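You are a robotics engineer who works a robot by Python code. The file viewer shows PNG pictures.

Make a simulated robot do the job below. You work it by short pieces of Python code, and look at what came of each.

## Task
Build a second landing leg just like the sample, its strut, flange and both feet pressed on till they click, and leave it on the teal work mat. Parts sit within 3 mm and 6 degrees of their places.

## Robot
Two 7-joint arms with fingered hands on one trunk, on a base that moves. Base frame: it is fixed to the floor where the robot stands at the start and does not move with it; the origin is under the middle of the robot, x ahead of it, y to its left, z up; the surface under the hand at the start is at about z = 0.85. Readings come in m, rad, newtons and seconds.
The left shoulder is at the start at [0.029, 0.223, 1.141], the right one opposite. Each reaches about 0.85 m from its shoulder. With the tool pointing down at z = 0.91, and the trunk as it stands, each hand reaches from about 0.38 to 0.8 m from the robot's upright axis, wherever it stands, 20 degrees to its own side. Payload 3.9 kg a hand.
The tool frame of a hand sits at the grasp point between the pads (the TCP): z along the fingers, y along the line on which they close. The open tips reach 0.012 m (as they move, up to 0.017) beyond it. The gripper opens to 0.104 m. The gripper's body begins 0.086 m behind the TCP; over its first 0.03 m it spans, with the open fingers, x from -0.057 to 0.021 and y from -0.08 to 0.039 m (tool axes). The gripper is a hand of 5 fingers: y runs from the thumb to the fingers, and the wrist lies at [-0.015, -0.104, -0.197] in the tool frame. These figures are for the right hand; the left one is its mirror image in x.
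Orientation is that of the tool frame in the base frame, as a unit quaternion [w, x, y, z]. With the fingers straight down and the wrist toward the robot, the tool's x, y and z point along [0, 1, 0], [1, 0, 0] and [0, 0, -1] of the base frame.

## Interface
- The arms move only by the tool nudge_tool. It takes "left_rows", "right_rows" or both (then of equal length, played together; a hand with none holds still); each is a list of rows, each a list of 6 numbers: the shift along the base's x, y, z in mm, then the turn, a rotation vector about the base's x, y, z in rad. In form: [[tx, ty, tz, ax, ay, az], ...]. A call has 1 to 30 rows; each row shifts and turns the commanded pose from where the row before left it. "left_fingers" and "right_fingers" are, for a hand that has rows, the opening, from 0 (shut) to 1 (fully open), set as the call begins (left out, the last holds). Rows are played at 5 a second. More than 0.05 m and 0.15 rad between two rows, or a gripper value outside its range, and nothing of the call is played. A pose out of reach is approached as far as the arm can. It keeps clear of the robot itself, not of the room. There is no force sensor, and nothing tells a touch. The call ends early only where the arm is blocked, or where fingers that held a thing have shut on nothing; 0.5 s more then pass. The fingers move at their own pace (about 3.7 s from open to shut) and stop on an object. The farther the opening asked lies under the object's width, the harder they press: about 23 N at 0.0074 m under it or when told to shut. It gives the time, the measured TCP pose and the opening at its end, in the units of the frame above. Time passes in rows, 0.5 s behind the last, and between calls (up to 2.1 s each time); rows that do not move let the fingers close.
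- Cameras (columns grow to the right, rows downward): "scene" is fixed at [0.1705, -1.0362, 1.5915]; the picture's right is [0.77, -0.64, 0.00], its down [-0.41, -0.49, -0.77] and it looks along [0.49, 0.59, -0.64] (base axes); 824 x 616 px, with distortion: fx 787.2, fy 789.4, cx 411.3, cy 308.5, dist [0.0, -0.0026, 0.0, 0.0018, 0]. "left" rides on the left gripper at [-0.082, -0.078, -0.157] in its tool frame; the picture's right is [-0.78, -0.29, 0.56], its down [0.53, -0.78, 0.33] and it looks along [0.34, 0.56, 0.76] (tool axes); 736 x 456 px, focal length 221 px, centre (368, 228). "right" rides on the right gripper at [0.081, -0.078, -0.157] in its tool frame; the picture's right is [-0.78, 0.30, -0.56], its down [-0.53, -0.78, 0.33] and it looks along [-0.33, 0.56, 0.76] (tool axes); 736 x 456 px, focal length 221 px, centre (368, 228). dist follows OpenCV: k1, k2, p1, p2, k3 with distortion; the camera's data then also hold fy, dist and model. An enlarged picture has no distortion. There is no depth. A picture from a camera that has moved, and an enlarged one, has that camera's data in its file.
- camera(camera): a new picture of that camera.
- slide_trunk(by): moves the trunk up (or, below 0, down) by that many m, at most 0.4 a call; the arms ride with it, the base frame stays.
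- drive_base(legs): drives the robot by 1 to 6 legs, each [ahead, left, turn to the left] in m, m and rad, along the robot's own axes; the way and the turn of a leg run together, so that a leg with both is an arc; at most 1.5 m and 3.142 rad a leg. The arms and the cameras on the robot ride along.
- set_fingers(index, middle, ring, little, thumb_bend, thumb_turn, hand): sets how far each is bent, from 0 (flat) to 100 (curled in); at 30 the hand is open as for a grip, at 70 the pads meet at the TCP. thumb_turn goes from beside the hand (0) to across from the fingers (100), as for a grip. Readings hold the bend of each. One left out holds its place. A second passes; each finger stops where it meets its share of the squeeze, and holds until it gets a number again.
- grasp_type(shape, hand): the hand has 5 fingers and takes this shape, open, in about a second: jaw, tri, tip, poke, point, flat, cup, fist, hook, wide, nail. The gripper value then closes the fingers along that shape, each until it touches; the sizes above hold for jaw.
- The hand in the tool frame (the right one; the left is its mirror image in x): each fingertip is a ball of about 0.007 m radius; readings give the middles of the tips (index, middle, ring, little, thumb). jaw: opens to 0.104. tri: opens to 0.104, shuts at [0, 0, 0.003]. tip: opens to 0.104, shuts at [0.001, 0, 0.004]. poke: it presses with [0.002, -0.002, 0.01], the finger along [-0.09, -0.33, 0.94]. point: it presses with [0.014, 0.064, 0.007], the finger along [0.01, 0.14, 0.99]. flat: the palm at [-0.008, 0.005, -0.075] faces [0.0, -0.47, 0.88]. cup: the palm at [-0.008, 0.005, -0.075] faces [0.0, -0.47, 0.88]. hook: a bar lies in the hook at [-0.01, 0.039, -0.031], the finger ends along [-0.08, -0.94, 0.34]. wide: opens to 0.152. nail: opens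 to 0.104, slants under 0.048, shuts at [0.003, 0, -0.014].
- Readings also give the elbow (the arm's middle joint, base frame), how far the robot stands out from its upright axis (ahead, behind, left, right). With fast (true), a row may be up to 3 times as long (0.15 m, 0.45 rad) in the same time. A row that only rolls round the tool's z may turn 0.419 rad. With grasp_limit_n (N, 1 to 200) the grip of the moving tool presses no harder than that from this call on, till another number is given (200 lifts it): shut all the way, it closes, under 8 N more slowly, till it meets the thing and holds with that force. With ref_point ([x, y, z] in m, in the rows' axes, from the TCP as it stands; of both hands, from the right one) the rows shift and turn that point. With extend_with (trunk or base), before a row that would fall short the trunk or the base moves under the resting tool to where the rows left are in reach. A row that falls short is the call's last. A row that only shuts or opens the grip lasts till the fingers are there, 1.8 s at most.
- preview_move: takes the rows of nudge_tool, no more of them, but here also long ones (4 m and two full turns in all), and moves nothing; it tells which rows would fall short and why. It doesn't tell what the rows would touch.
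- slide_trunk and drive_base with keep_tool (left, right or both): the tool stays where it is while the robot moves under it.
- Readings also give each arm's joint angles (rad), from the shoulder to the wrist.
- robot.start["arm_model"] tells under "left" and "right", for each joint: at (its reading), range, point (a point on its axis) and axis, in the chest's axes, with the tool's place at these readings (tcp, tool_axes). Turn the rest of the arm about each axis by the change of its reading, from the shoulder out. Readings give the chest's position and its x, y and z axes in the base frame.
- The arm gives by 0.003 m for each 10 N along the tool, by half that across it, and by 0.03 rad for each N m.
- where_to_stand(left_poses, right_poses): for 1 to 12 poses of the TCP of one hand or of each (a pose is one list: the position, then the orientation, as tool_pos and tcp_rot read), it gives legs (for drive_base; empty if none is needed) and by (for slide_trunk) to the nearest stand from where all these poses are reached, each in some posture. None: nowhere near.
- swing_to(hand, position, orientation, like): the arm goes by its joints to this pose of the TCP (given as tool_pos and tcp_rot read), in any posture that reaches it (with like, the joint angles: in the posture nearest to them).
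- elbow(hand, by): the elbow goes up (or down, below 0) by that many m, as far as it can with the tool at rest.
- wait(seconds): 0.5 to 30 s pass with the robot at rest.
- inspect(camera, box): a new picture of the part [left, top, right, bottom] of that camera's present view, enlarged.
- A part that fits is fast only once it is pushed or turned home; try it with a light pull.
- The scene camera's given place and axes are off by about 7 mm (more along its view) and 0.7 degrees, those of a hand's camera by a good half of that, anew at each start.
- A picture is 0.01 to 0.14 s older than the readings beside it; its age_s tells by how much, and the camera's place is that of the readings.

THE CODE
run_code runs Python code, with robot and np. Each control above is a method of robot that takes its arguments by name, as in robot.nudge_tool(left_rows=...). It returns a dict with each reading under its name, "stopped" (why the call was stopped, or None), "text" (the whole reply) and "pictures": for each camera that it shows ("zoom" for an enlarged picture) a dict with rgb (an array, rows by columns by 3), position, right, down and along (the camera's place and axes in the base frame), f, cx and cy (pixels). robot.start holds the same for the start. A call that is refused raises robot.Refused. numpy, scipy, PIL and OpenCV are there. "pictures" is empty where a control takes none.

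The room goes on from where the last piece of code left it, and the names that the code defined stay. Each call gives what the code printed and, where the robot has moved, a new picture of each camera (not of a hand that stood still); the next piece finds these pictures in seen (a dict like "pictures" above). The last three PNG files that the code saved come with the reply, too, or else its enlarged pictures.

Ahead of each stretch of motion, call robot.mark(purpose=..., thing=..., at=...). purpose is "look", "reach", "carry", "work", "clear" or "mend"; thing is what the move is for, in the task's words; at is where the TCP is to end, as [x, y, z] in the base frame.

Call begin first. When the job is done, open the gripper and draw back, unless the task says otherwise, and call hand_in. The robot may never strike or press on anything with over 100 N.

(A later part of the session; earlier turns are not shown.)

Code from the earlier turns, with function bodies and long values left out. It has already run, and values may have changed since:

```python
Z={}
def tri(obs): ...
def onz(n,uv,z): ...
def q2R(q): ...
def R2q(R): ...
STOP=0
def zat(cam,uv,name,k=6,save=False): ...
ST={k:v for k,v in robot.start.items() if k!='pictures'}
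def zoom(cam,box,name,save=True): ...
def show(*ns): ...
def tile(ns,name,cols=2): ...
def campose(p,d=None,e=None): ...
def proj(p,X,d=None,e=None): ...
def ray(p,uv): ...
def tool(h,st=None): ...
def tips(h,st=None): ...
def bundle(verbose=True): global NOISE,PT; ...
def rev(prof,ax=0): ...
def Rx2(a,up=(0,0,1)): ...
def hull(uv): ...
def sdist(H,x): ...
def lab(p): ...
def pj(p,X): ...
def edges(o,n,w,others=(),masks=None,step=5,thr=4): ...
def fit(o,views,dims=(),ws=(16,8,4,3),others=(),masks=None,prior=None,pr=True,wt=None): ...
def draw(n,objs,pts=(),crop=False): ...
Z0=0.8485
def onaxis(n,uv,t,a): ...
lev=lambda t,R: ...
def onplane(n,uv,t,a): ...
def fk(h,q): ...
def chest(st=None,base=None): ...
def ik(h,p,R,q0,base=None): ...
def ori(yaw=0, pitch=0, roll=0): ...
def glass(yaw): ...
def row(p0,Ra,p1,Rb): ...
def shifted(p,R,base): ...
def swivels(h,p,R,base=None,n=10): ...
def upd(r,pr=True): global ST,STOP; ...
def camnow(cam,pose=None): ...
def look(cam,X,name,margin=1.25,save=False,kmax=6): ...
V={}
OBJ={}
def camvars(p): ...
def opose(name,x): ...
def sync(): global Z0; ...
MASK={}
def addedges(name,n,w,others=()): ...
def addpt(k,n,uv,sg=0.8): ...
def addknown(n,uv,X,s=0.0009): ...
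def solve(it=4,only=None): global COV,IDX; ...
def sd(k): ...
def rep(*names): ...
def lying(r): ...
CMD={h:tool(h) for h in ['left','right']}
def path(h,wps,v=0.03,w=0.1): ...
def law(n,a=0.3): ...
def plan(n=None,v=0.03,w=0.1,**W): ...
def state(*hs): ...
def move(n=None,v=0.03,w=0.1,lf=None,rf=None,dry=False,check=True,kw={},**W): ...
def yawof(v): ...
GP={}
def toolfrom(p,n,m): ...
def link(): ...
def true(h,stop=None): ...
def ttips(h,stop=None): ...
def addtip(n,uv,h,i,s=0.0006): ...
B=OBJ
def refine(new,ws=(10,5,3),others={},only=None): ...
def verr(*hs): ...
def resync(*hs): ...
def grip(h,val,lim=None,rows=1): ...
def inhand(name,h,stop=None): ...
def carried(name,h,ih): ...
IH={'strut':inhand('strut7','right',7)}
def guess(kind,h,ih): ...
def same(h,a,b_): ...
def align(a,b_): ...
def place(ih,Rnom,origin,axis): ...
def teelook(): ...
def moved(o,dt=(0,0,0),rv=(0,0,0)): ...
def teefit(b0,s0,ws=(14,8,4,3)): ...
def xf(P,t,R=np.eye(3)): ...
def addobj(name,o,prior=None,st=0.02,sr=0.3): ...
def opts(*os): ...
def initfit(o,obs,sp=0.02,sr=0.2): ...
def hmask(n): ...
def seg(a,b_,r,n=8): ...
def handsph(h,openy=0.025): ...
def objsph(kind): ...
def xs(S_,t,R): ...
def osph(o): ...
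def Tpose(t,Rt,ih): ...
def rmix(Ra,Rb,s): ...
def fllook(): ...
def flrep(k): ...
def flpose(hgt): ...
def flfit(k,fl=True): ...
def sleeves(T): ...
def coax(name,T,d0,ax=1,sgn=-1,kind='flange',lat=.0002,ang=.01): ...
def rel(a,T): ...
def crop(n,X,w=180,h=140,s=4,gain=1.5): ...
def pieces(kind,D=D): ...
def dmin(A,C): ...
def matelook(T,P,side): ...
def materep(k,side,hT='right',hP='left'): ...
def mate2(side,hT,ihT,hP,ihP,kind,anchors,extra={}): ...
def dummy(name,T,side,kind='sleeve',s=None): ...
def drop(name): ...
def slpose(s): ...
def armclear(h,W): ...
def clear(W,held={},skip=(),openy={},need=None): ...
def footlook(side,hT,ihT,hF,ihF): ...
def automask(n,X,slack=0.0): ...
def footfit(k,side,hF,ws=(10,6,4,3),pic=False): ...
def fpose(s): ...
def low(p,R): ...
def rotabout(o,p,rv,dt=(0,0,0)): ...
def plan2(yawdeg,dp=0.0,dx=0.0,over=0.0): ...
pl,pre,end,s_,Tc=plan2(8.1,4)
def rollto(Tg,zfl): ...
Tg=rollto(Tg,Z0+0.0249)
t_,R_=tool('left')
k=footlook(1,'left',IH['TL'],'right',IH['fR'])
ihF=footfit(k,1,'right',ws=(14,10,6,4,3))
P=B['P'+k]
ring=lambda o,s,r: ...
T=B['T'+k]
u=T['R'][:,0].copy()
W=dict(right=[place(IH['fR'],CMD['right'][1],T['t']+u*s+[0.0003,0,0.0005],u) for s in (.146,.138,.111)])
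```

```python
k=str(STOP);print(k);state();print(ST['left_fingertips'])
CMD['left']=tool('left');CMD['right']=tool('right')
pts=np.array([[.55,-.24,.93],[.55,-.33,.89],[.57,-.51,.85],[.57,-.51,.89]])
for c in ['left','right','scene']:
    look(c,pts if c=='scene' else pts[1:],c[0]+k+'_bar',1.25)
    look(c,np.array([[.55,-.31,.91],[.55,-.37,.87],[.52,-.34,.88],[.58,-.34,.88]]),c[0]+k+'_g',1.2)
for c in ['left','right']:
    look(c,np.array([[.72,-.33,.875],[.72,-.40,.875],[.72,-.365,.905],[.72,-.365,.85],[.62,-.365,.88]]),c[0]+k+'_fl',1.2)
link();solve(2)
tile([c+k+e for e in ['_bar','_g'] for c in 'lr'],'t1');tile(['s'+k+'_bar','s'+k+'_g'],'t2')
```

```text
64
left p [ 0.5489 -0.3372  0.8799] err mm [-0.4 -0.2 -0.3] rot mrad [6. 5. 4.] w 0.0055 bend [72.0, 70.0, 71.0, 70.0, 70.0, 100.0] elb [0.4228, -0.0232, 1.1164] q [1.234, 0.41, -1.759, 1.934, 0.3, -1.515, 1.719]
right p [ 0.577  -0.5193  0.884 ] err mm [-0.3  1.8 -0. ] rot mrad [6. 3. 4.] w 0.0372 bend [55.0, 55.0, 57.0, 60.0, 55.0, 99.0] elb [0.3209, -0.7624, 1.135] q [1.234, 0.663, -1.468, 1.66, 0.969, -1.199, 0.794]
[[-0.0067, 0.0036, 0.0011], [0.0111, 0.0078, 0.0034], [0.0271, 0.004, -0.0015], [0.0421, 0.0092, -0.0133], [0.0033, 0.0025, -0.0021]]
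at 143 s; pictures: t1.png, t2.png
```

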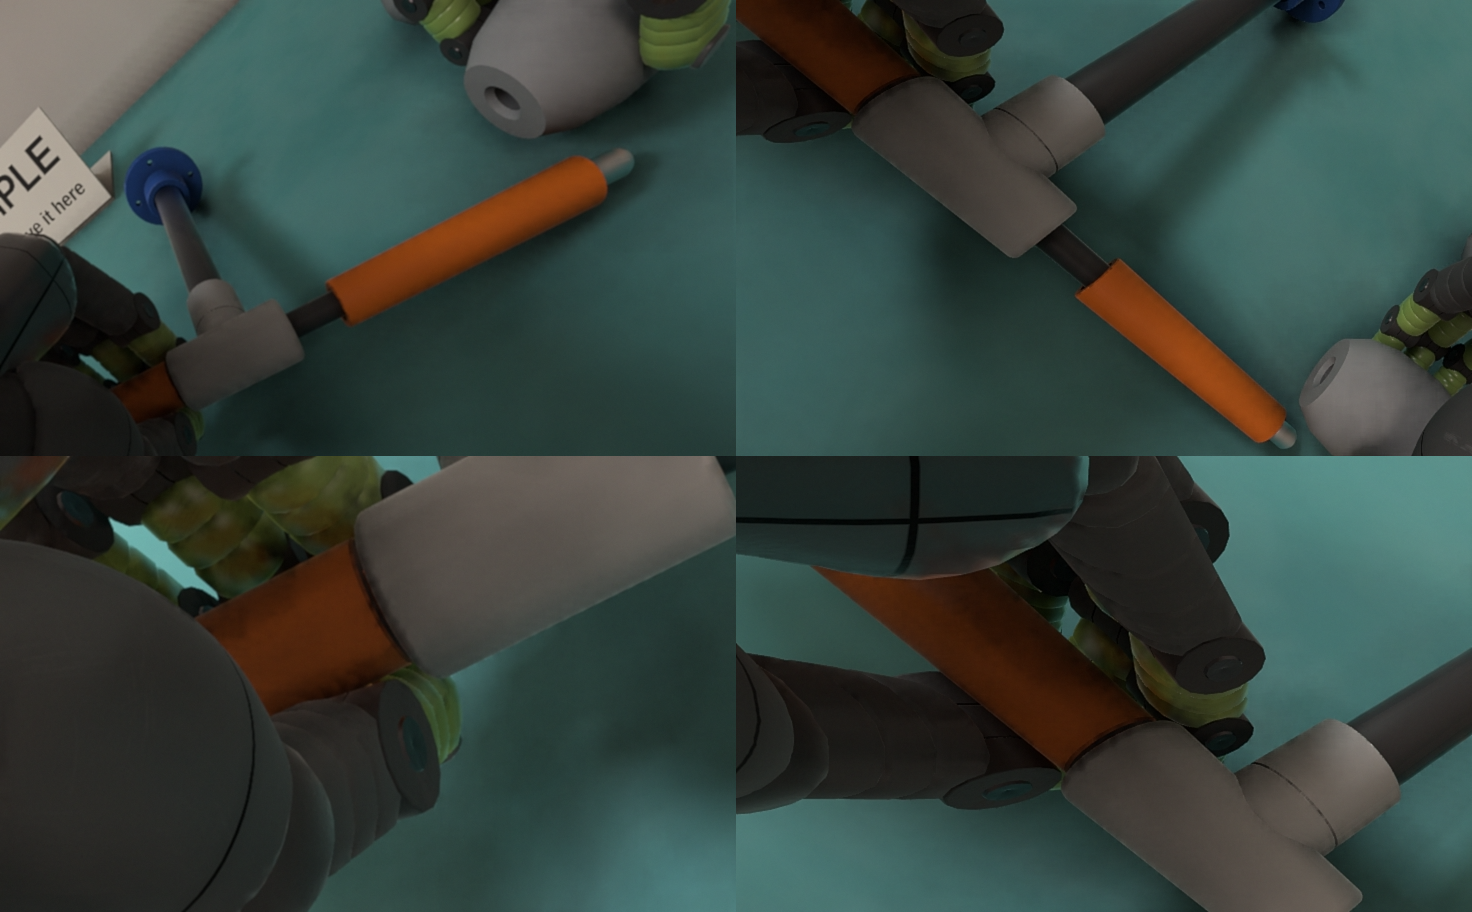

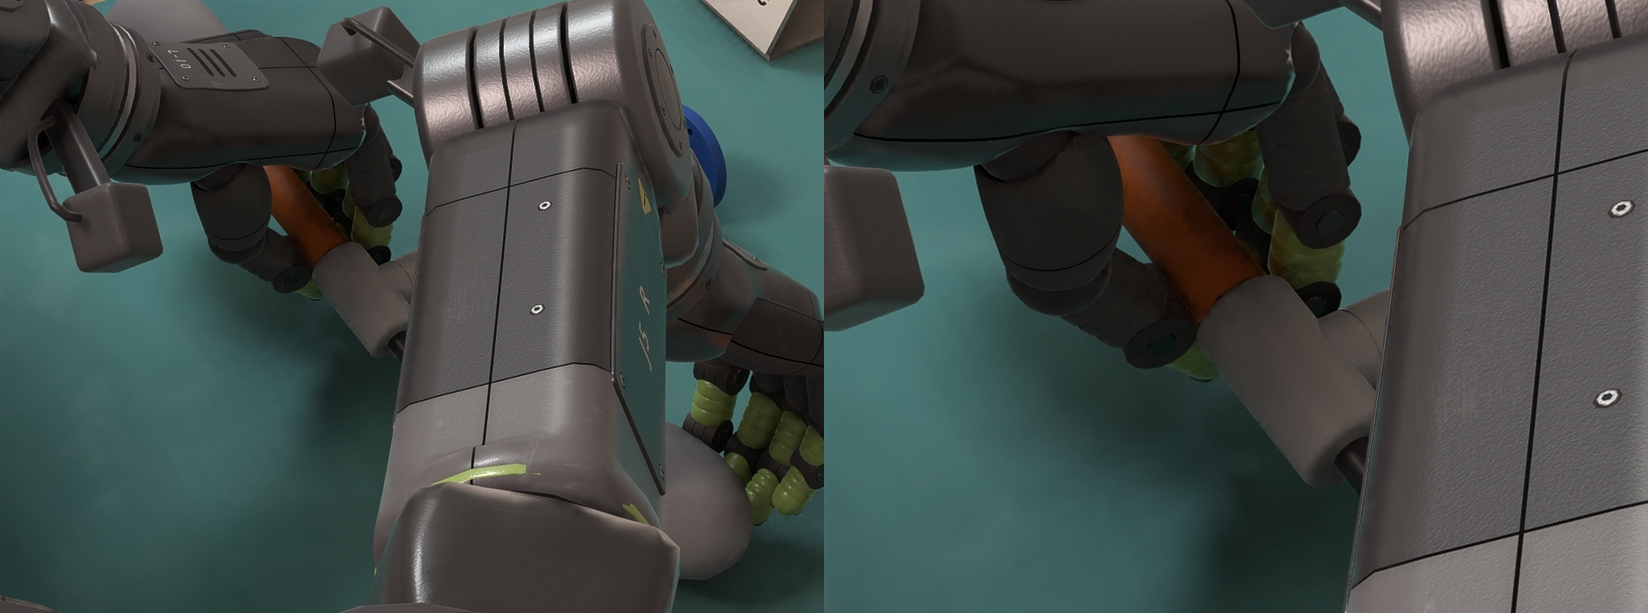

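```python
def tri2(obs):
    A=np.zeros((3,3));b_=np.zeros(3)
    for n,(x,y) in obs:
        p=Z[n];o,Rc=campose(p);d=Rc@np.array([(x-p['cx'])/p['f'],(y-p['cy'])/p['f'],1]);d/=np.linalg.norm(d);M=np.eye(3)-np.outer(d,d);A+=M;b_+=M@o
    return np.linalg.solve(A,b_)
tip=tri2([('l64_bar',(628,160)),('r64_bar',(552,438))]);tc=tri2([('l64_bar',(236,353)),('r64_bar',(232,168))])
print(tip,tc,np.linalg.norm(tip-tc))
u=(tip-tc)/np.linalg.norm(tip-tc);y=np.cross([0,0,1],u);y/=np.linalg.norm(y)
T0=rollto(dict(kind='Tf',t=tc,R=np.c_[u,y,np.cross(u,y)]),Z0+.0245)
k='64'
for c in 'lr':
    for e in ['_bar','_fl','_g']: MASK[c+k+e]=hmask(c+k+e)
MASK['r64_bar']=MASK['r64_bar']+[np.array([[0,0],[275,0],[270,110],[130,140],[0,160]],float)]
addobj('T64',T0);coax('S64','T64',.087,ax=0,sgn=1,kind='sleeve',lat=.0007,ang=.004);sync()
for w in (14,10,6):
    dummy('dO','T64',-1)
    new={'T64':[c+k+e for c in 'lr' for e in['_bar']],'S64':['l64_bar','r64_bar']};oth={'T64':['S64','dO'],'S64':[]}
    refine(new,(w,),oth,only=[q for q in V if (q[0]=='o' and q[1] in new) or (q[0]=='n' and q[2]==64)])
for w in (10,5,3):
    dummy('dO','T64',-1)
    new={'T64':[c+k+e for c in 'lr' for e in['_bar','_fl']],'S64':['l64_bar','r64_bar']}
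    refine(new,(w,),oth,only=None if w==3 else [q for q in V if (q[0]=='o' and q[1] in new) or (q[0]=='n' and q[2]==64)])
T=B['T64'];print(T['t'],T['R'].T,rel('S64','T64'));ih=inhand('T64','left');print(ih)
s0=-ih[0][0]/ih[1][0,0];print('axis at tool x=0',ih[0]+ih[1][:,0]*s0,s0)
dummy('dO','T64',-1,s=.0665);dummy('dF','T64',-1,kind='foot',s=.1106)
look('scene',opts(B['dF']),'s64_f',1.4)
tile([draw(n,[B['T64'],B['S64'],B['dO'],B['dF']]) for n in ['l64_bar','r64_bar','s64_bar','s64_f']],'t1');verr()
```

```text
[ 0.5467 -0.5047  0.8549] [ 0.5429 -0.371   0.8955] 0.13972486795619304
T64 l64_bar 142 med px 0.11 | T64 r64_bar 170 med px 0.11 | S64 l64_bar 137 med px 0.03 | S64 r64_bar 105 med px 0.06 | cost 40
T64 l64_bar 141 med px 0.15 | T64 r64_bar 177 med px 0.12 | S64 l64_bar 135 med px 0.04 | S64 r64_bar 113 med px 0.11 | cost 47
T64 l64_bar 138 med px 0.24 | T64 r64_bar 182 med px 0.2 | S64 l64_bar 135 med px 0.08 | S64 r64_bar 112 med px 0.2 | cost 80
T64 l64_bar 138 med px 0.14 | T64 l64_fl 183 med px 0.1 | T64 r64_bar 176 med px 0.09 | T64 r64_fl 263 med px 0.12 | S64 l64_bar 135 med px 0.04 | S64 r64_bar 112 med px 0.1 | cost 61
T64 l64_bar 140 med px 0.27 | T64 l64_fl 186 med px 0.2 | T64 r64_bar 184 med px 0.19 | T64 r64_fl 266 med px 0.23 | S64 l64_bar 135 med px 0.07 | S64 r64_bar 113 med px 0.2 | cost 97
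T64 l64_bar 141 med px 0.44 | T64 l64_fl 187 med px 0.28 | T64 r64_bar 184 med px 0.34 | T64 r64_fl 264 med px 0.34 | S64 l64_bar 130 med px 0.09 | S64 r64_bar 113 med px 0.29 | cost 2788
[ 0.5452 -0.3704  0.8915] [[ 0.0199 -0.9633 -0.2678]
 [ 0.9937  0.0486 -0.1011]
 [ 0.1104 -0.2641  0.9582]] (array([84.29, -0.05, -0.28]), array([ 1.   , -0.001, -0.   ]))
(array([-0.0335,  0.002 , -0.0129]), array([[-0.9681,  0.1046, -0.2275],
       [ 0.0277,  0.9476,  0.3181],
       [ 0.2489,  0.3017, -0.9203]]))
axis at tool x=0 [ 0.      0.001  -0.0215] -0.034596266529546456
left true [ 0.5479 -0.3366  0.8796] -cmd [-1.   0.6 -0.3] [-0.9  0.1 -0.4]
right true [ 0.5768 -0.5186  0.8836] -cmd [-0.2  0.7 -0.4] [-0.8 -1.  -0.4]
at 143 s; pictures: t1.png
```

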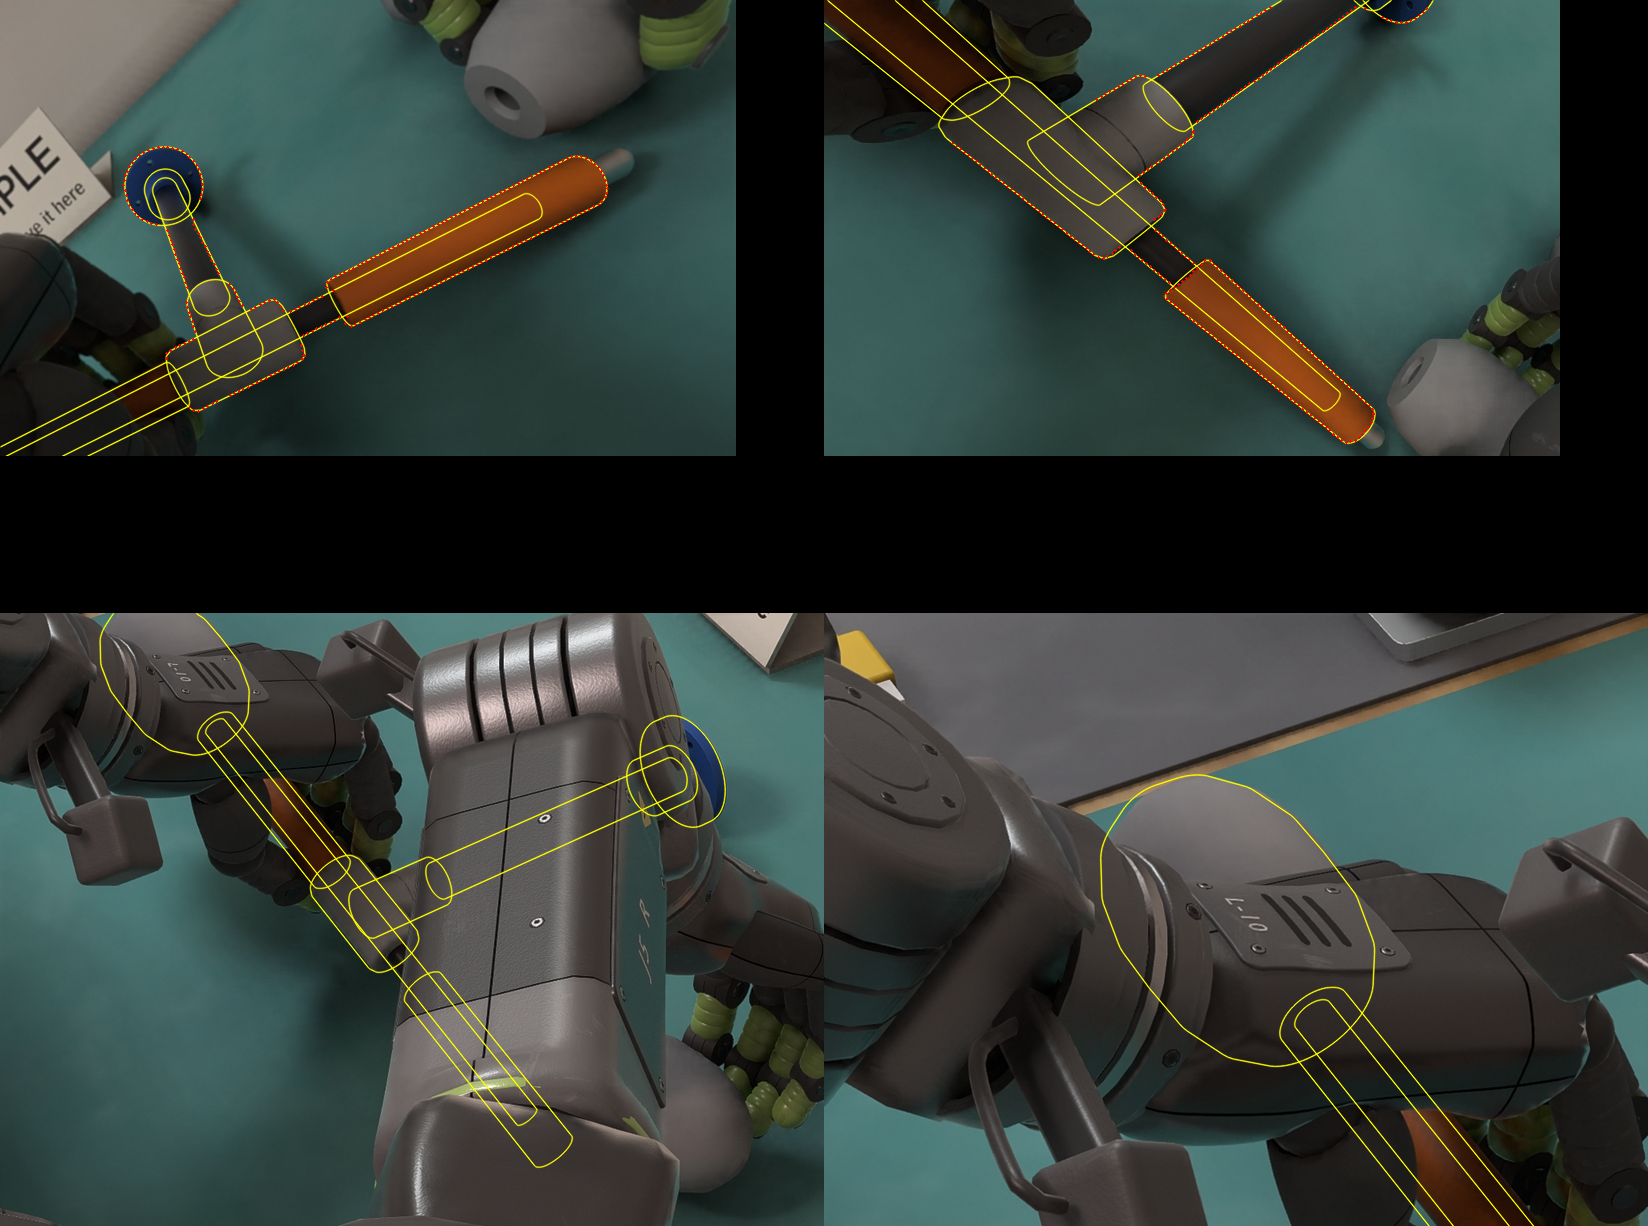

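```python
for n_,ih in IH.items():
    if abs(ih[1][0,0])>.5:
        s0=-ih[0][0]/ih[1][0,0];print(n_,'axis@x0',ih[0]+ih[1][:,0]*s0,round(s0,4),ih[1][:,0])
for n_ in [q for q in OBJ if q[0]=='T' and q[1:].isdigit() and int(q[1:])>30]:
    st=int(n_[1:]);h='right' if st<55 else 'left'
    if (h,st) in GP:
        ih=inhand(n_,h,st);s0=-ih[0][0]/ih[1][0,0];s_t=GP[h,st]['st']
        print(n_,h,(ih[0]+ih[1][:,0]*s0).round(4),round(s0,4),ih[1][:,0],s_t[h+'_gripper_width'],s_t[h+'_bend'],rel('P%d'%st,n_) if 'P%d'%st in OBJ else '')
addobj('P64',dict(carried('P63','right',IH['fR']),kind='foot'));sync()
P=B['P64'];T=B['T64']
for c in ['left','right']:
    look(c,np.array(ring(P,0,.017)),c[0]+'64_h',1.1)
    look(c,np.array(ring(T,.13,.012)+ring(T,.145,.012)),c[0]+'64_p',1.1)
tile([draw(c+'64_h',[],ring(P,0,.0073)+ring(P,.002,.005)) for c in 'lr']+[draw(c+'64_p',[],ring(T,.139,.0045)) for c in 'lr'],'t1')
```

```text
strut axis@x0 [0.     0.     0.0022] 0.036 [-0.9997  0.0004 -0.0225]
sl axis@x0 [0.     0.0002 0.0029] 0.005 [ 0.9812 -0.1881 -0.0444]
slR axis@x0 [ 0.     -0.005  -0.0005] -0.0116 [-0.9706 -0.1488 -0.1894]
TL axis@x0 [ 0.      0.0006 -0.0002] -0.0469 [-0.9771  0.2124 -0.0111]
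TR axis@x0 [ 0.     -0.0027  0.004 ] 0.0551 [-0.9958 -0.0713 -0.0569]
fL axis@x0 [ 0.     -0.0002  0.001 ] 0.028 [ 0.9999 -0.0163  0.0059]
fR axis@x0 [ 0.     -0.0007 -0.0006] 0.0284 [-0.9996 -0.0213  0.019 ]
T35 right [ 0.      2.1612 -0.1986] -2.1718 [ 0.0338 -0.9952  0.0918] 0.0057 [69.0, 68.0, 69.0, 71.0, 65.0, 100.0] (array([-200.7 ,    7.13,   -6.13]), array([-0.997,  0.07 ,  0.007]))
T36 right [ 0.      2.1775 -0.2003] -2.1883 [ 0.0337 -0.9952  0.0917] 0.0057 [69.0, 68.0, 69.0, 71.0, 65.0, 100.0] (array([-165.82,    0.19,    1.25]), array([-1.   ,  0.005,  0.002]))
T38 right [ 0.      2.1979 -0.2022] -2.2085 [ 0.0336 -0.9952  0.0918] 0.0053 [69.0, 68.0, 69.0, 71.0, 65.0, 100.0] (array([-68.84,   0.4 ,   1.24]), array([-1.   ,  0.007, -0.001]))
T42 right [ 0.     -1.8802  0.1011] 1.9603 [-0.0552 -0.9968  0.0574] 0.0116 [67.0, 68.0, 70.0, 70.0, 63.0, 100.0] (array([ 84.35, 115.61, -12.07]), array([0.151, 0.988, 0.016]))
T43 right [0.     0.0039 0.0124] 0.1863 [-0.9972 -0.0746  0.0051] 0.0114 [68.0, 68.0, 69.0, 70.0, 63.0, 100.0] (array([199.19,  -4.52,   9.83]), array([ 1.   , -0.023,  0.   ]))
T44 right [ 0.     -0.0046  0.0015] 0.1554 [-0.9948 -0.1015  0.0123] 0.0105 [68.0, 68.0, 70.0, 70.0, 63.0, 100.0] (array([167.32,   1.95,  -1.96]), array([1.   , 0.003, 0.003]))
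T45 right [ 0.     -0.002   0.0039] 0.0561 [-0.9932 -0.1161 -0.0011] 0.0106 [67.0, 68.0, 70.0, 70.0, 63.0, 100.0] (array([68.87, -0.25,  0.68]), array([ 1.   , -0.003, -0.005]))
T49 right [ 0.     -0.0027  0.0036] 0.0557 [-0.9967 -0.0679 -0.0452] 0.0097 [68.0, 68.0, 69.0, 70.0, 63.0, 100.0] (array([68.36, -0.56, -0.  ]), array([ 0.999, -0.008, -0.038]))
T50 right [ 0.     -0.0028  0.0041] 0.0562 [-0.9962 -0.0723 -0.0481] 0.0103 [69.0, 69.0, 69.0, 70.0, 63.0, 100.0] (array([-153.04,   -0.77,    1.43]), array([-1.   , -0.003,  0.017]))
T51 right [ 0.     -0.0026  0.004 ] 0.0551 [-0.9958 -0.0716 -0.0573] 0.0104 [69.0, 69.0, 70.0, 70.0, 63.0, 100.0] (array([-111.97,    0.52,    0.12]), array([-1.   , -0.014,  0.002]))
T52 right [ 0.     -0.0027  0.004 ] 0.0527 [-0.997  -0.0643 -0.0424] 0.0102 [69.0, 69.0, 70.0, 70.0, 63.0, 100.0] (array([-110.58,   -0.01,    0.12]), array([-1.   ,  0.004, -0.009]))
T54 right [ 0.     -0.0032  0.0091] 0.0547 [-0.9972 -0.0691 -0.0291] 0.0247 [60.0, 60.0, 60.0, 61.0, 60.0, 100.0] (array([-110.51,   -0.03,    0.11]), array([-1.   ,  0.004, -0.009]))
T62 left [ 0.      0.0008 -0.    ] -0.0468 [-0.9785  0.206   0.0104] 0.0121 [65.0, 67.0, 69.0, 69.0, 65.0, 100.0] 
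T63 left [ 0.      0.0006 -0.0002] -0.0469 [-0.9771  0.2123 -0.0111] 0.0116 [65.0, 67.0, 69.0, 69.0, 65.0, 100.0] (array([154.3 ,  -1.54,  -5.26]), array([ 0.999,  0.038, -0.03 ]))
T64 left [ 0.      0.001  -0.0215] -0.0346 [-0.9681  0.0277  0.2489] 0.0055 [72.0, 70.0, 71.0, 70.0, 70.0, 100.0]
at 143 s; pictures: t1.png
```

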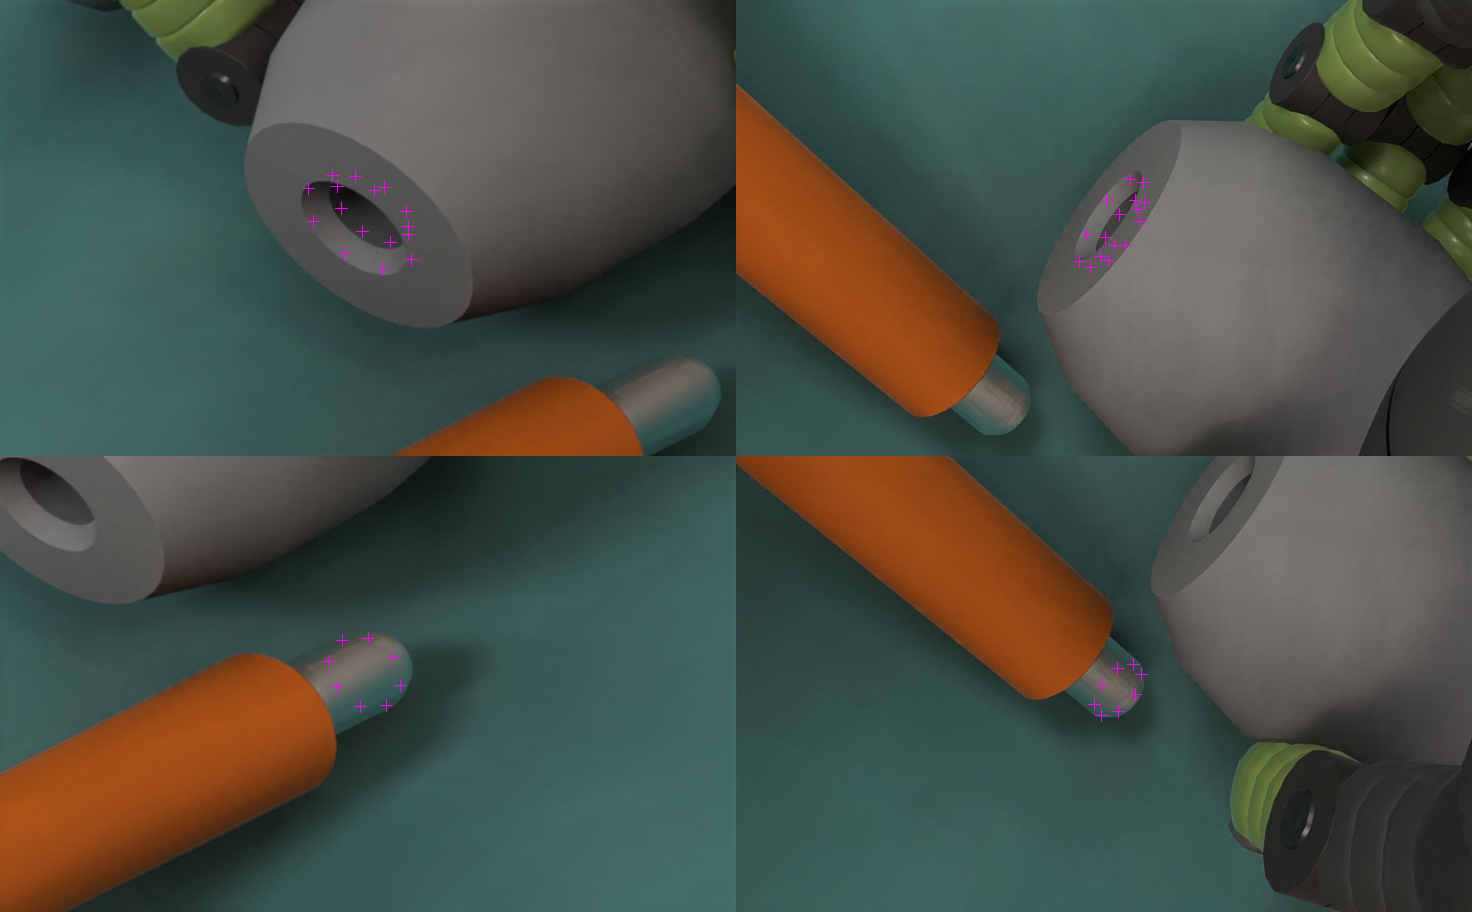

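```python
Rl=pl[1]
pL=(np.array([0.5485,-0.3365,0.8722]),Rl)
a=np.radians(8.1);s_=np.array([np.sin(a),-np.cos(a),0]);Tc=np.array([0.549,-0.3365,Z0+.031])+s_*.038
pre=place(IH['fR'],CMD['right'][1],Tc+s_*0.155,s_)
W=dict(left=[pL],right=[pre]);print(pre[0])
clear(W,held={'right':('foot',IH['fR'])},openy={'left':.012,'right':.026},skip=['T','Tb'])
robot.mark(purpose='mend',thing='landing leg (set it down for a new grip)',at=[float(x) for x in pL[0]])
move(n=4,lf=0.25,**W)
k=str(STOP);print(k)
pts=np.array([[.55,-.20,.87],[.55,-.33,.87],[.55,-.52,.85],[.57,-.53,.89]])
for c in ['left','right','scene']:
    look(c,pts if c=='scene' else pts[1:],c[0]+k+'_bar',1.25)
for c in ['left','right']:
    look(c,np.array([[.72,-.33,.875],[.72,-.40,.875],[.72,-.365,.905],[.72,-.365,.85],[.62,-.365,.88]]),c[0]+k+'_fl',1.2)
link();solve(2)
tile([c+k+'_bar' for c in 'lr'],'t1')
```

```text
[ 0.5807 -0.5556  0.8799]
right_load-mat 6@1.00; left-mat 8@1.00; right-mat 11@1.00; right-sample 27@0.50; left-right 44@0.00; right-left 44@0.00
left p [ 0.5489 -0.337   0.8718] err mm [ 0.4 -0.5 -0.4] rot mrad [1. 1. 4.] w 0.0279 bend [61.0, 60.0, 61.0, 60.0, 58.0, 100.0] elb [0.4214, -0.0252, 1.1085] q [1.216, 0.41, -1.768, 1.925, 0.274, -1.504, 1.731]
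right p [ 0.5802 -0.5569  0.881 ] err mm [-0.5 -1.3  1.1] rot mrad [-5. -4.  1.] w 0.0371 bend [55.0, 55.0, 57.0, 60.0, 55.0, 100.0] elb [0.3028, -0.7764, 1.1331] q [1.216, 0.737, -1.447, 1.637, 1.009, -1.147, 0.707]
65
at 144 s; pictures: scene, right, left, t1.png
```

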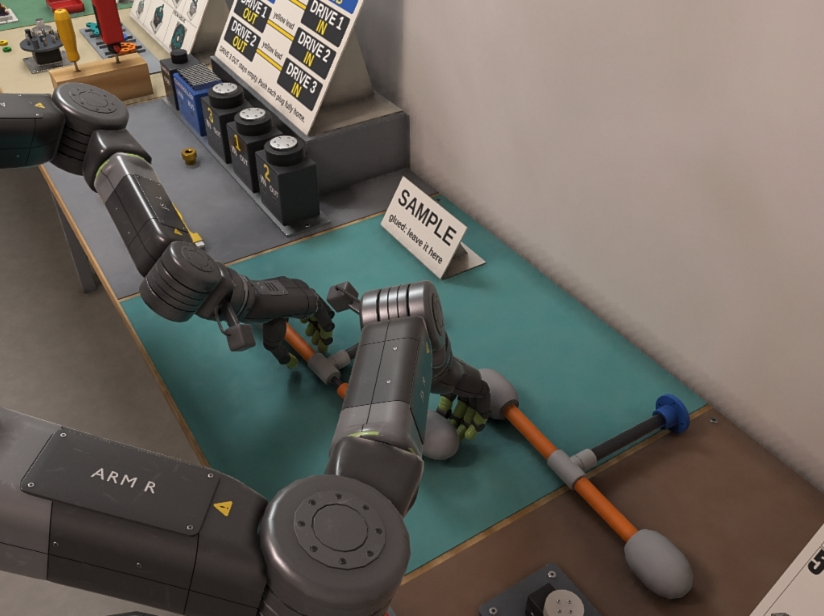

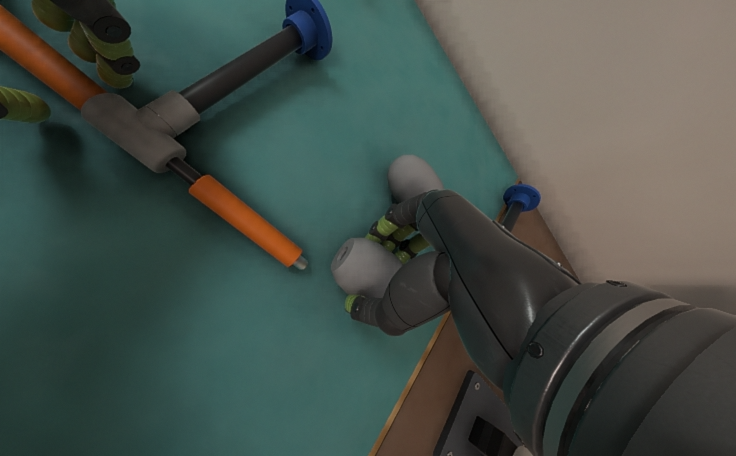

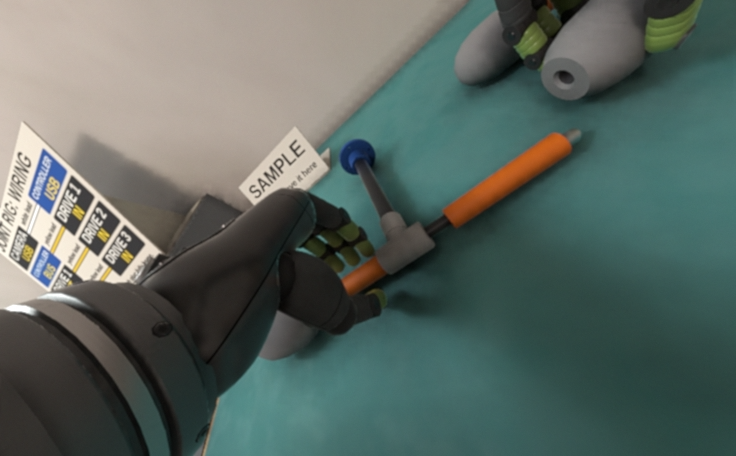

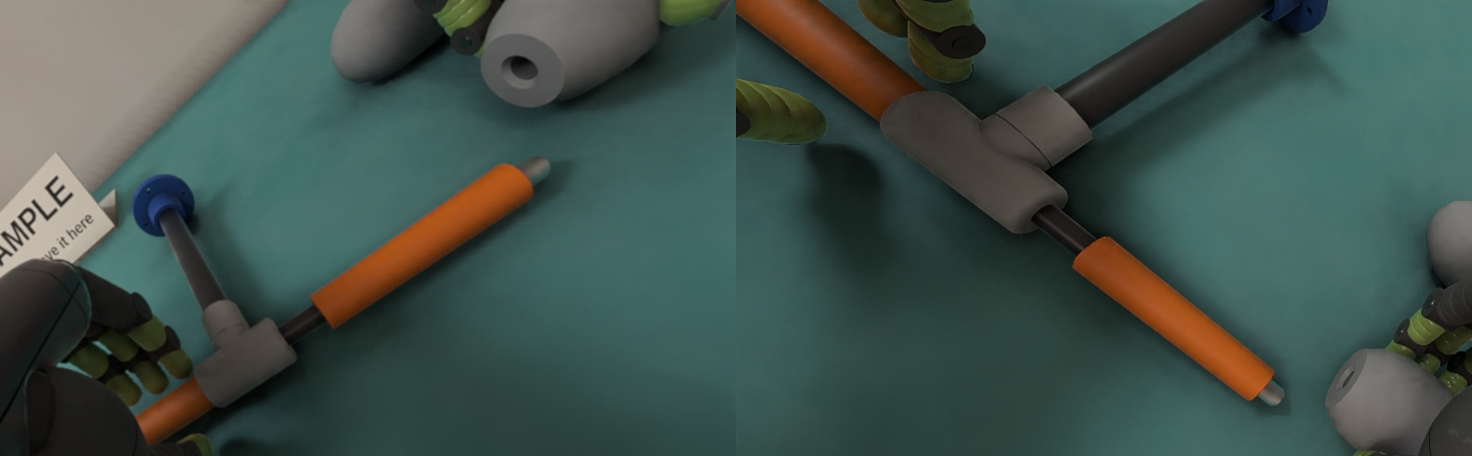

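```python
tip=tri2([('l65_bar',(543,166)),('r65_bar',(1279-736,398))]);tc=tri2([('l65_bar',(246,364)),('r65_bar',(977-736,166))])
print(tip,tc,np.linalg.norm(tip-tc))
u=(tip-tc)/np.linalg.norm(tip-tc);y=np.cross([0,0,1],u);y/=np.linalg.norm(y)
T0=rollto(dict(kind='Tf',t=tc,R=np.c_[u,y,np.cross(u,y)]),Z0+.0245)
def barfit(k,T0,ss=.085,rmask=()):
    for c in 'lr':
        for e in ['_bar','_fl']: MASK[c+k+e]=hmask(c+k+e)
    MASK['r%s_bar'%k]=MASK['r%s_bar'%k]+list(rmask)
    addobj('T'+k,T0);coax('S'+k,'T'+k,ss,ax=0,sgn=1,kind='sleeve',lat=.0007,ang=.004);sync()
    for w,es in [(14,['_bar']),(10,['_bar']),(6,['_bar']),(10,['_bar','_fl']),(5,['_bar','_fl']),(3,['_bar','_fl'])]:
        dummy('dO','T'+k,-1)
        new={'T'+k:[c+k+e for c in 'lr' for e in es],'S'+k:[c+k+'_bar' for c in 'lr']};oth={'T'+k:['S'+k,'dO'],'S'+k:[]}
        if w==3: refine(new,(w,),oth)
        else:
            for a in new:
                for n in new[a]: addedges(a,n,w,oth[a])
            solve(3,only=[q for q in V if (q[0]=='o' and q[1] in new) or (q[0]=='n' and q[2]==int(k))])
    T=B['T'+k];print(T['t'],T['R'].T,rel('S'+k,'T'+k));ih=inhand('T'+k,'left')
    s0=-ih[0][0]/ih[1][0,0];print('axis at tool x=0',ih[0]+ih[1][:,0]*s0,s0,ih[1][:,0]);verr()
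    dummy('dO','T'+k,-1,s=.0665);dummy('dF','T'+k,-1,kind='foot',s=.1106)
    tile([draw(c+k+'_bar',[B['T'+k],B['S'+k],B['dO'],B['dF']]) for c in 'lrs'],'t1');return ih
ih=barfit('65',T0)
```

```text
[ 0.553  -0.5154  0.8562] [ 0.5482 -0.3765  0.8681] 0.13955645821738452
T65 l65_bar 119 med px 0.57 | T65 l65_fl 207 med px 0.29 | T65 r65_bar 186 med px 0.46 | T65 r65_fl 287 med px 0.3 | S65 l65_bar 113 med px 0.1 | S65 r65_bar 106 med px 0.12 | cost 2841
[ 0.5503 -0.3754  0.8654] [[ 0.0209 -0.9984 -0.053 ]
 [ 0.9986  0.0183  0.0495]
 [-0.0484 -0.0539  0.9974]] (array([85.48, -0.29, -0.35]), array([1.   , 0.001, 0.001]))
axis at tool x=0 [ 0.     -0.0002  0.0049] -0.03766541017353625 [-0.9963  0.0743  0.0424]
left true [ 0.5487 -0.3379  0.8722] -cmd [ 0.2 -1.4  0. ] [0.7 0.2 2.6]
right true [ 0.5807 -0.5566  0.8808] -cmd [-0.  -1.   0.9] [-4.6 -3.4  0.7]
at 144 s; pictures: t1.png
```

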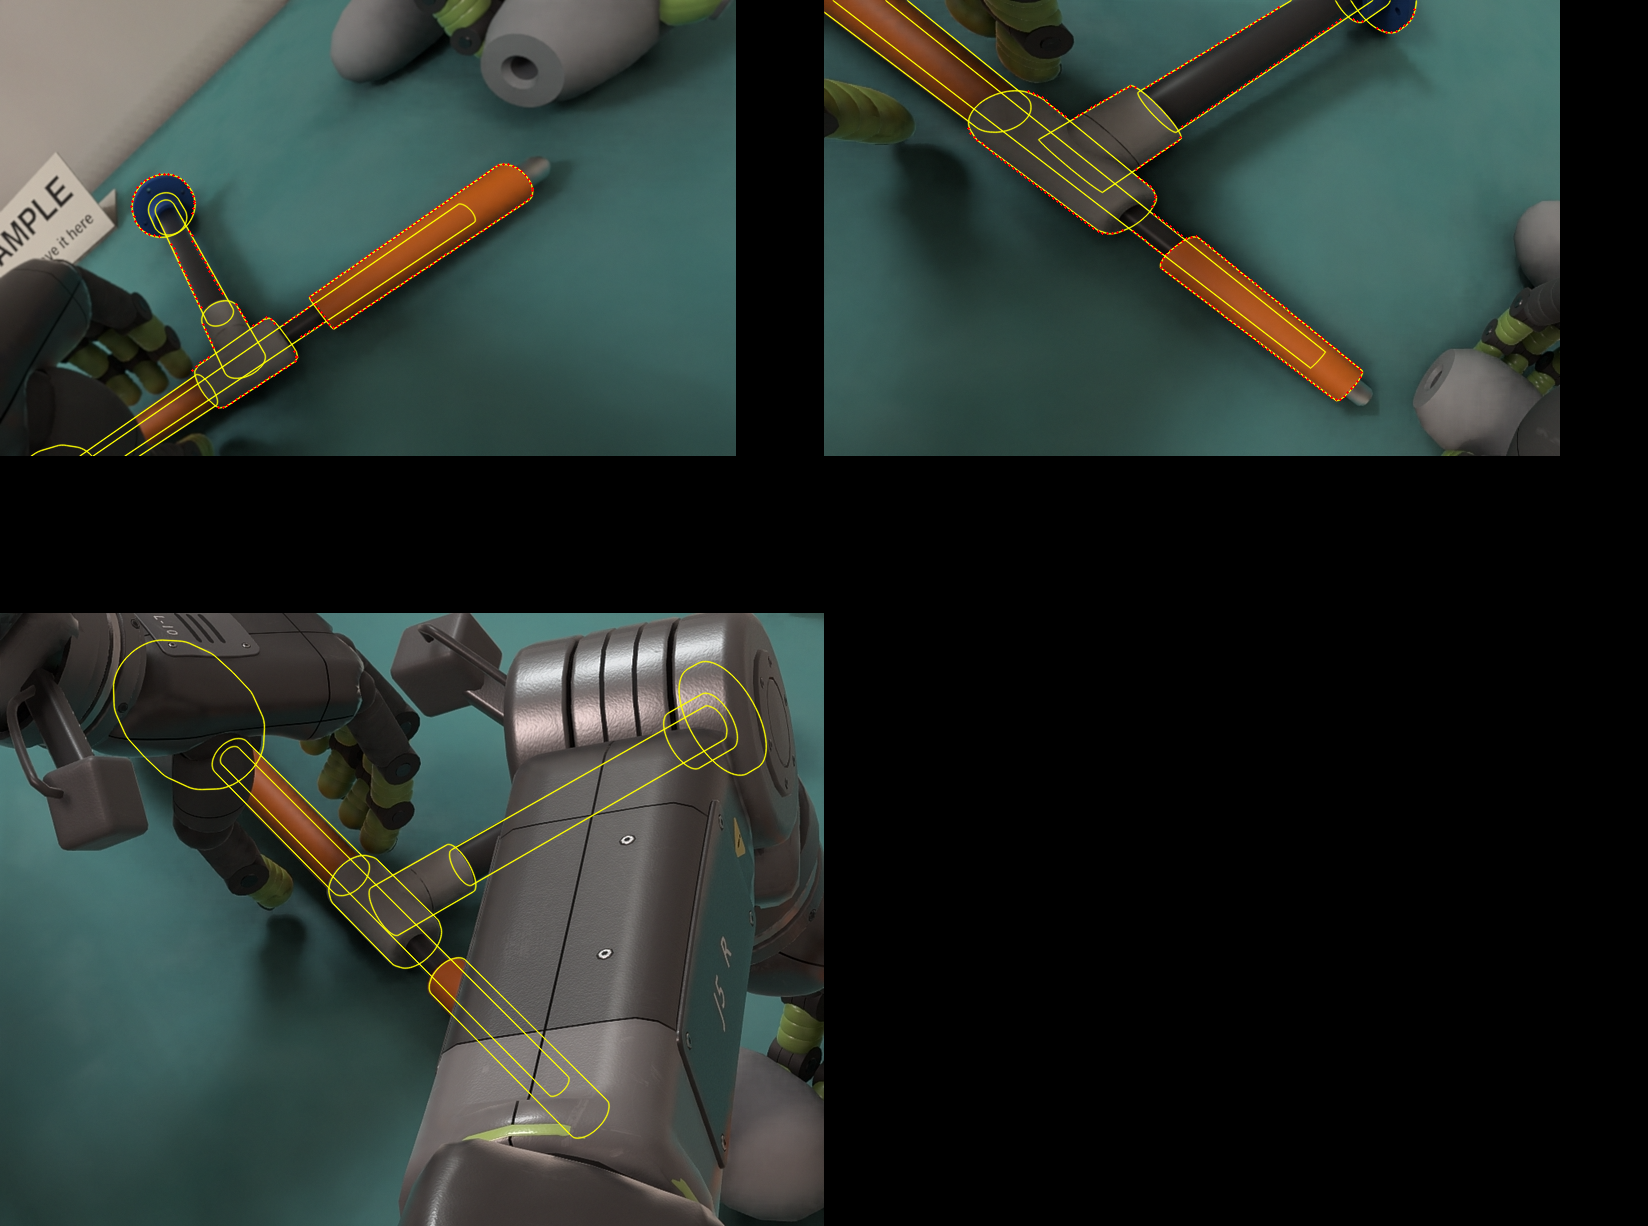

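```python
pL2=(CMD['left'][0]+np.array([0.0002,0.0012,-0.0014]),CMD['left'][1])
robot.mark(purpose='mend',thing='landing leg (grip the left sleeve anew)',at=[float(x) for x in pL2[0]])
r=upd(robot.nudge_tool(left_rows=[[0.2,1.2,-1.4,0,0,0]]+[[0]*6]*4,left_fingers=0.0));CMD['left']=pL2;state('left');print(ST['left_fingertips'])
def barlook():
    k=str(STOP)
    pts=np.array([[.55,-.20,.87],[.55,-.33,.87],[.55,-.52,.85],[.58,-.53,.89]])
    for c in ['left','right','scene']:
        look(c,pts if c=='scene' else pts[1:],c[0]+k+'_bar',1.25)
    for c in ['left','right']:
        look(c,np.array([[.72,-.32,.875],[.72,-.40,.875],[.72,-.365,.905],[.72,-.365,.85],[.62,-.365,.88]]),c[0]+k+'_fl',1.2)
    link();solve(2);return k
k=barlook();print(k)
tile([draw(c+k+'_bar',[B['T65'],B['S65']]) for c in 'lr'],'t1')
```

```text
left p [ 0.5484 -0.3373  0.8701] err mm [-0.3 -2.  -0.7] rot mrad [ 3. -1.  1.] w 0.0118 bend [66.0, 67.0, 68.0, 70.0, 64.0, 100.0] elb [0.42, -0.02, 1.1086] q [1.215, 0.415, -1.77, 1.923, 0.271, -1.497, 1.728]
[[-0.0056, 0.0127, 0.0037], [0.0105, 0.0122, 0.0046], [0.0277, 0.0093, 0.0014], [0.0418, 0.0092, -0.0124], [-0.0014, -0.0136, 0.0021]]
66
at 146 s; pictures: scene, left, t1.png
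```

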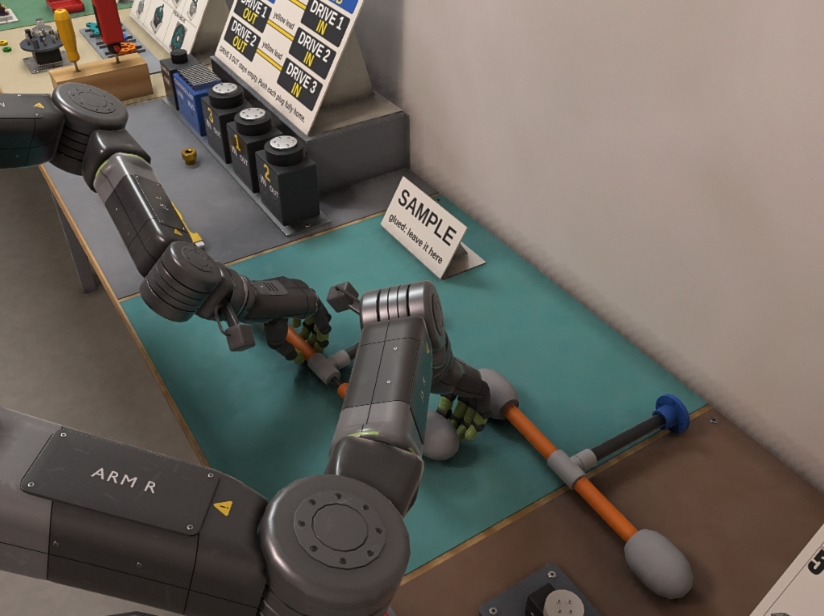

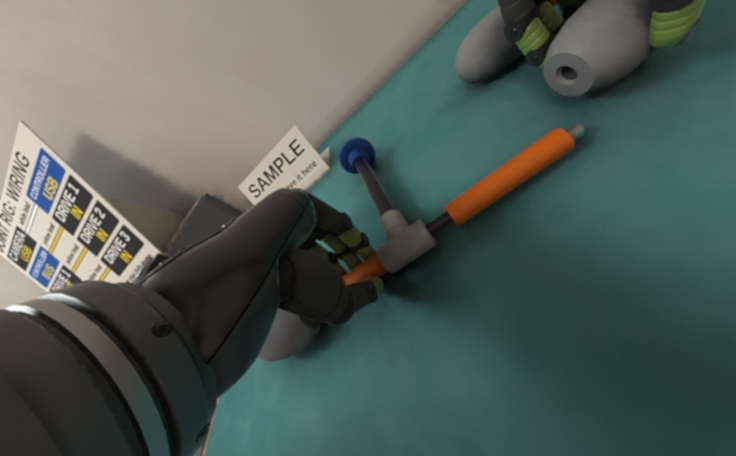

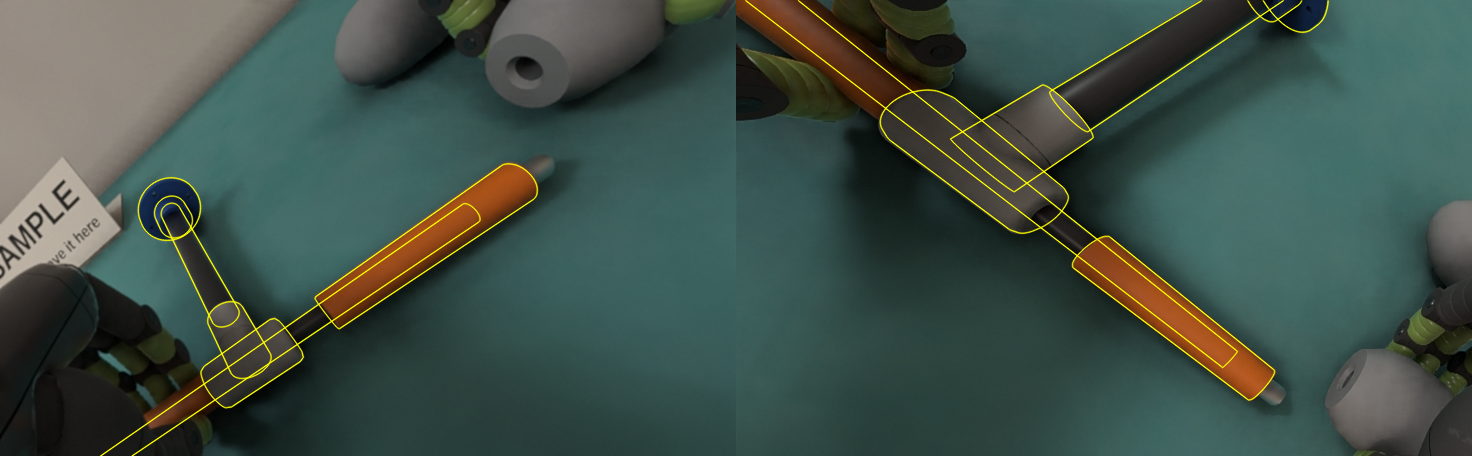

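```python
ih=barfit('66',B['T65'],rmask=[np.array([[0,0],[240,0],[235,95],[140,125],[0,130]],float)])
s0=-ih[0][0]/ih[1][0,0];zz=(ih[0]+ih[1][:,0]*s0)[2]
assert 0.0015<zz<0.0048
T=B['T66'];u=T['R'][:,0].copy();piv=T['t']+u*s0
s_=np.array([u[0],u[1],0.]);s_/=np.linalg.norm(s_)
dR=align(u,s_);pv=np.array([piv[0],piv[1],Z0+0.031])
pl=(pv+dR@(CMD['left'][0]-piv),dR@CMD['left'][1]);Tc=pv-s_*s0
pre=place(IH['fR'],CMD['right'][1],Tc+s_*0.152,s_);end=place(IH['fR'],CMD['right'][1],Tc+s_*0.103,s_)
C0=dict(CMD);CMD['left']=pl;CMD['right']=pre
clear(dict(right=[end]),held={'right':('foot',IH['fR'])},openy={'left':.012,'right':.026},skip=['T','Tb']);CMD.update(C0)
print(pl[0],pre[0],CMD['right'][0])
```

```text
T66 l66_bar 120 med px 0.54 | T66 l66_fl 215 med px 0.27 | T66 r66_bar 180 med px 0.46 | T66 r66_fl 287 med px 0.29 | S66 l66_bar 113 med px 0.1 | S66 r66_bar 106 med px 0.1 | cost 2896
[ 0.5499 -0.3758  0.8658] [[ 0.0246 -0.9982 -0.0543]
 [ 0.9985  0.0219  0.0496]
 [-0.0483 -0.0555  0.9973]] (array([85.47, -0.13, -0.4 ]), array([1.   , 0.   , 0.001]))
axis at tool x=0 [ 0.     -0.0008  0.0027] -0.03975268838139685 [-0.9958  0.0805  0.0436]
left true [ 0.5491 -0.3362  0.8707] -cmd [ 0.4 -0.9 -0.1] [ 2.1 -0.7  0. ]
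right true [ 0.5805 -0.5568  0.8806] -cmd [-0.2 -1.2  0.7] [-4.4 -3.1 -0.1]
right_load-mat 6@0.00; right-mat 11@0.00; right-left 29@1.00
[ 0.5487 -0.3351  0.8836] [ 0.5549 -0.5561  0.8799] [ 0.5807 -0.5556  0.8799]
at 146 s; pictures: t1.png
```

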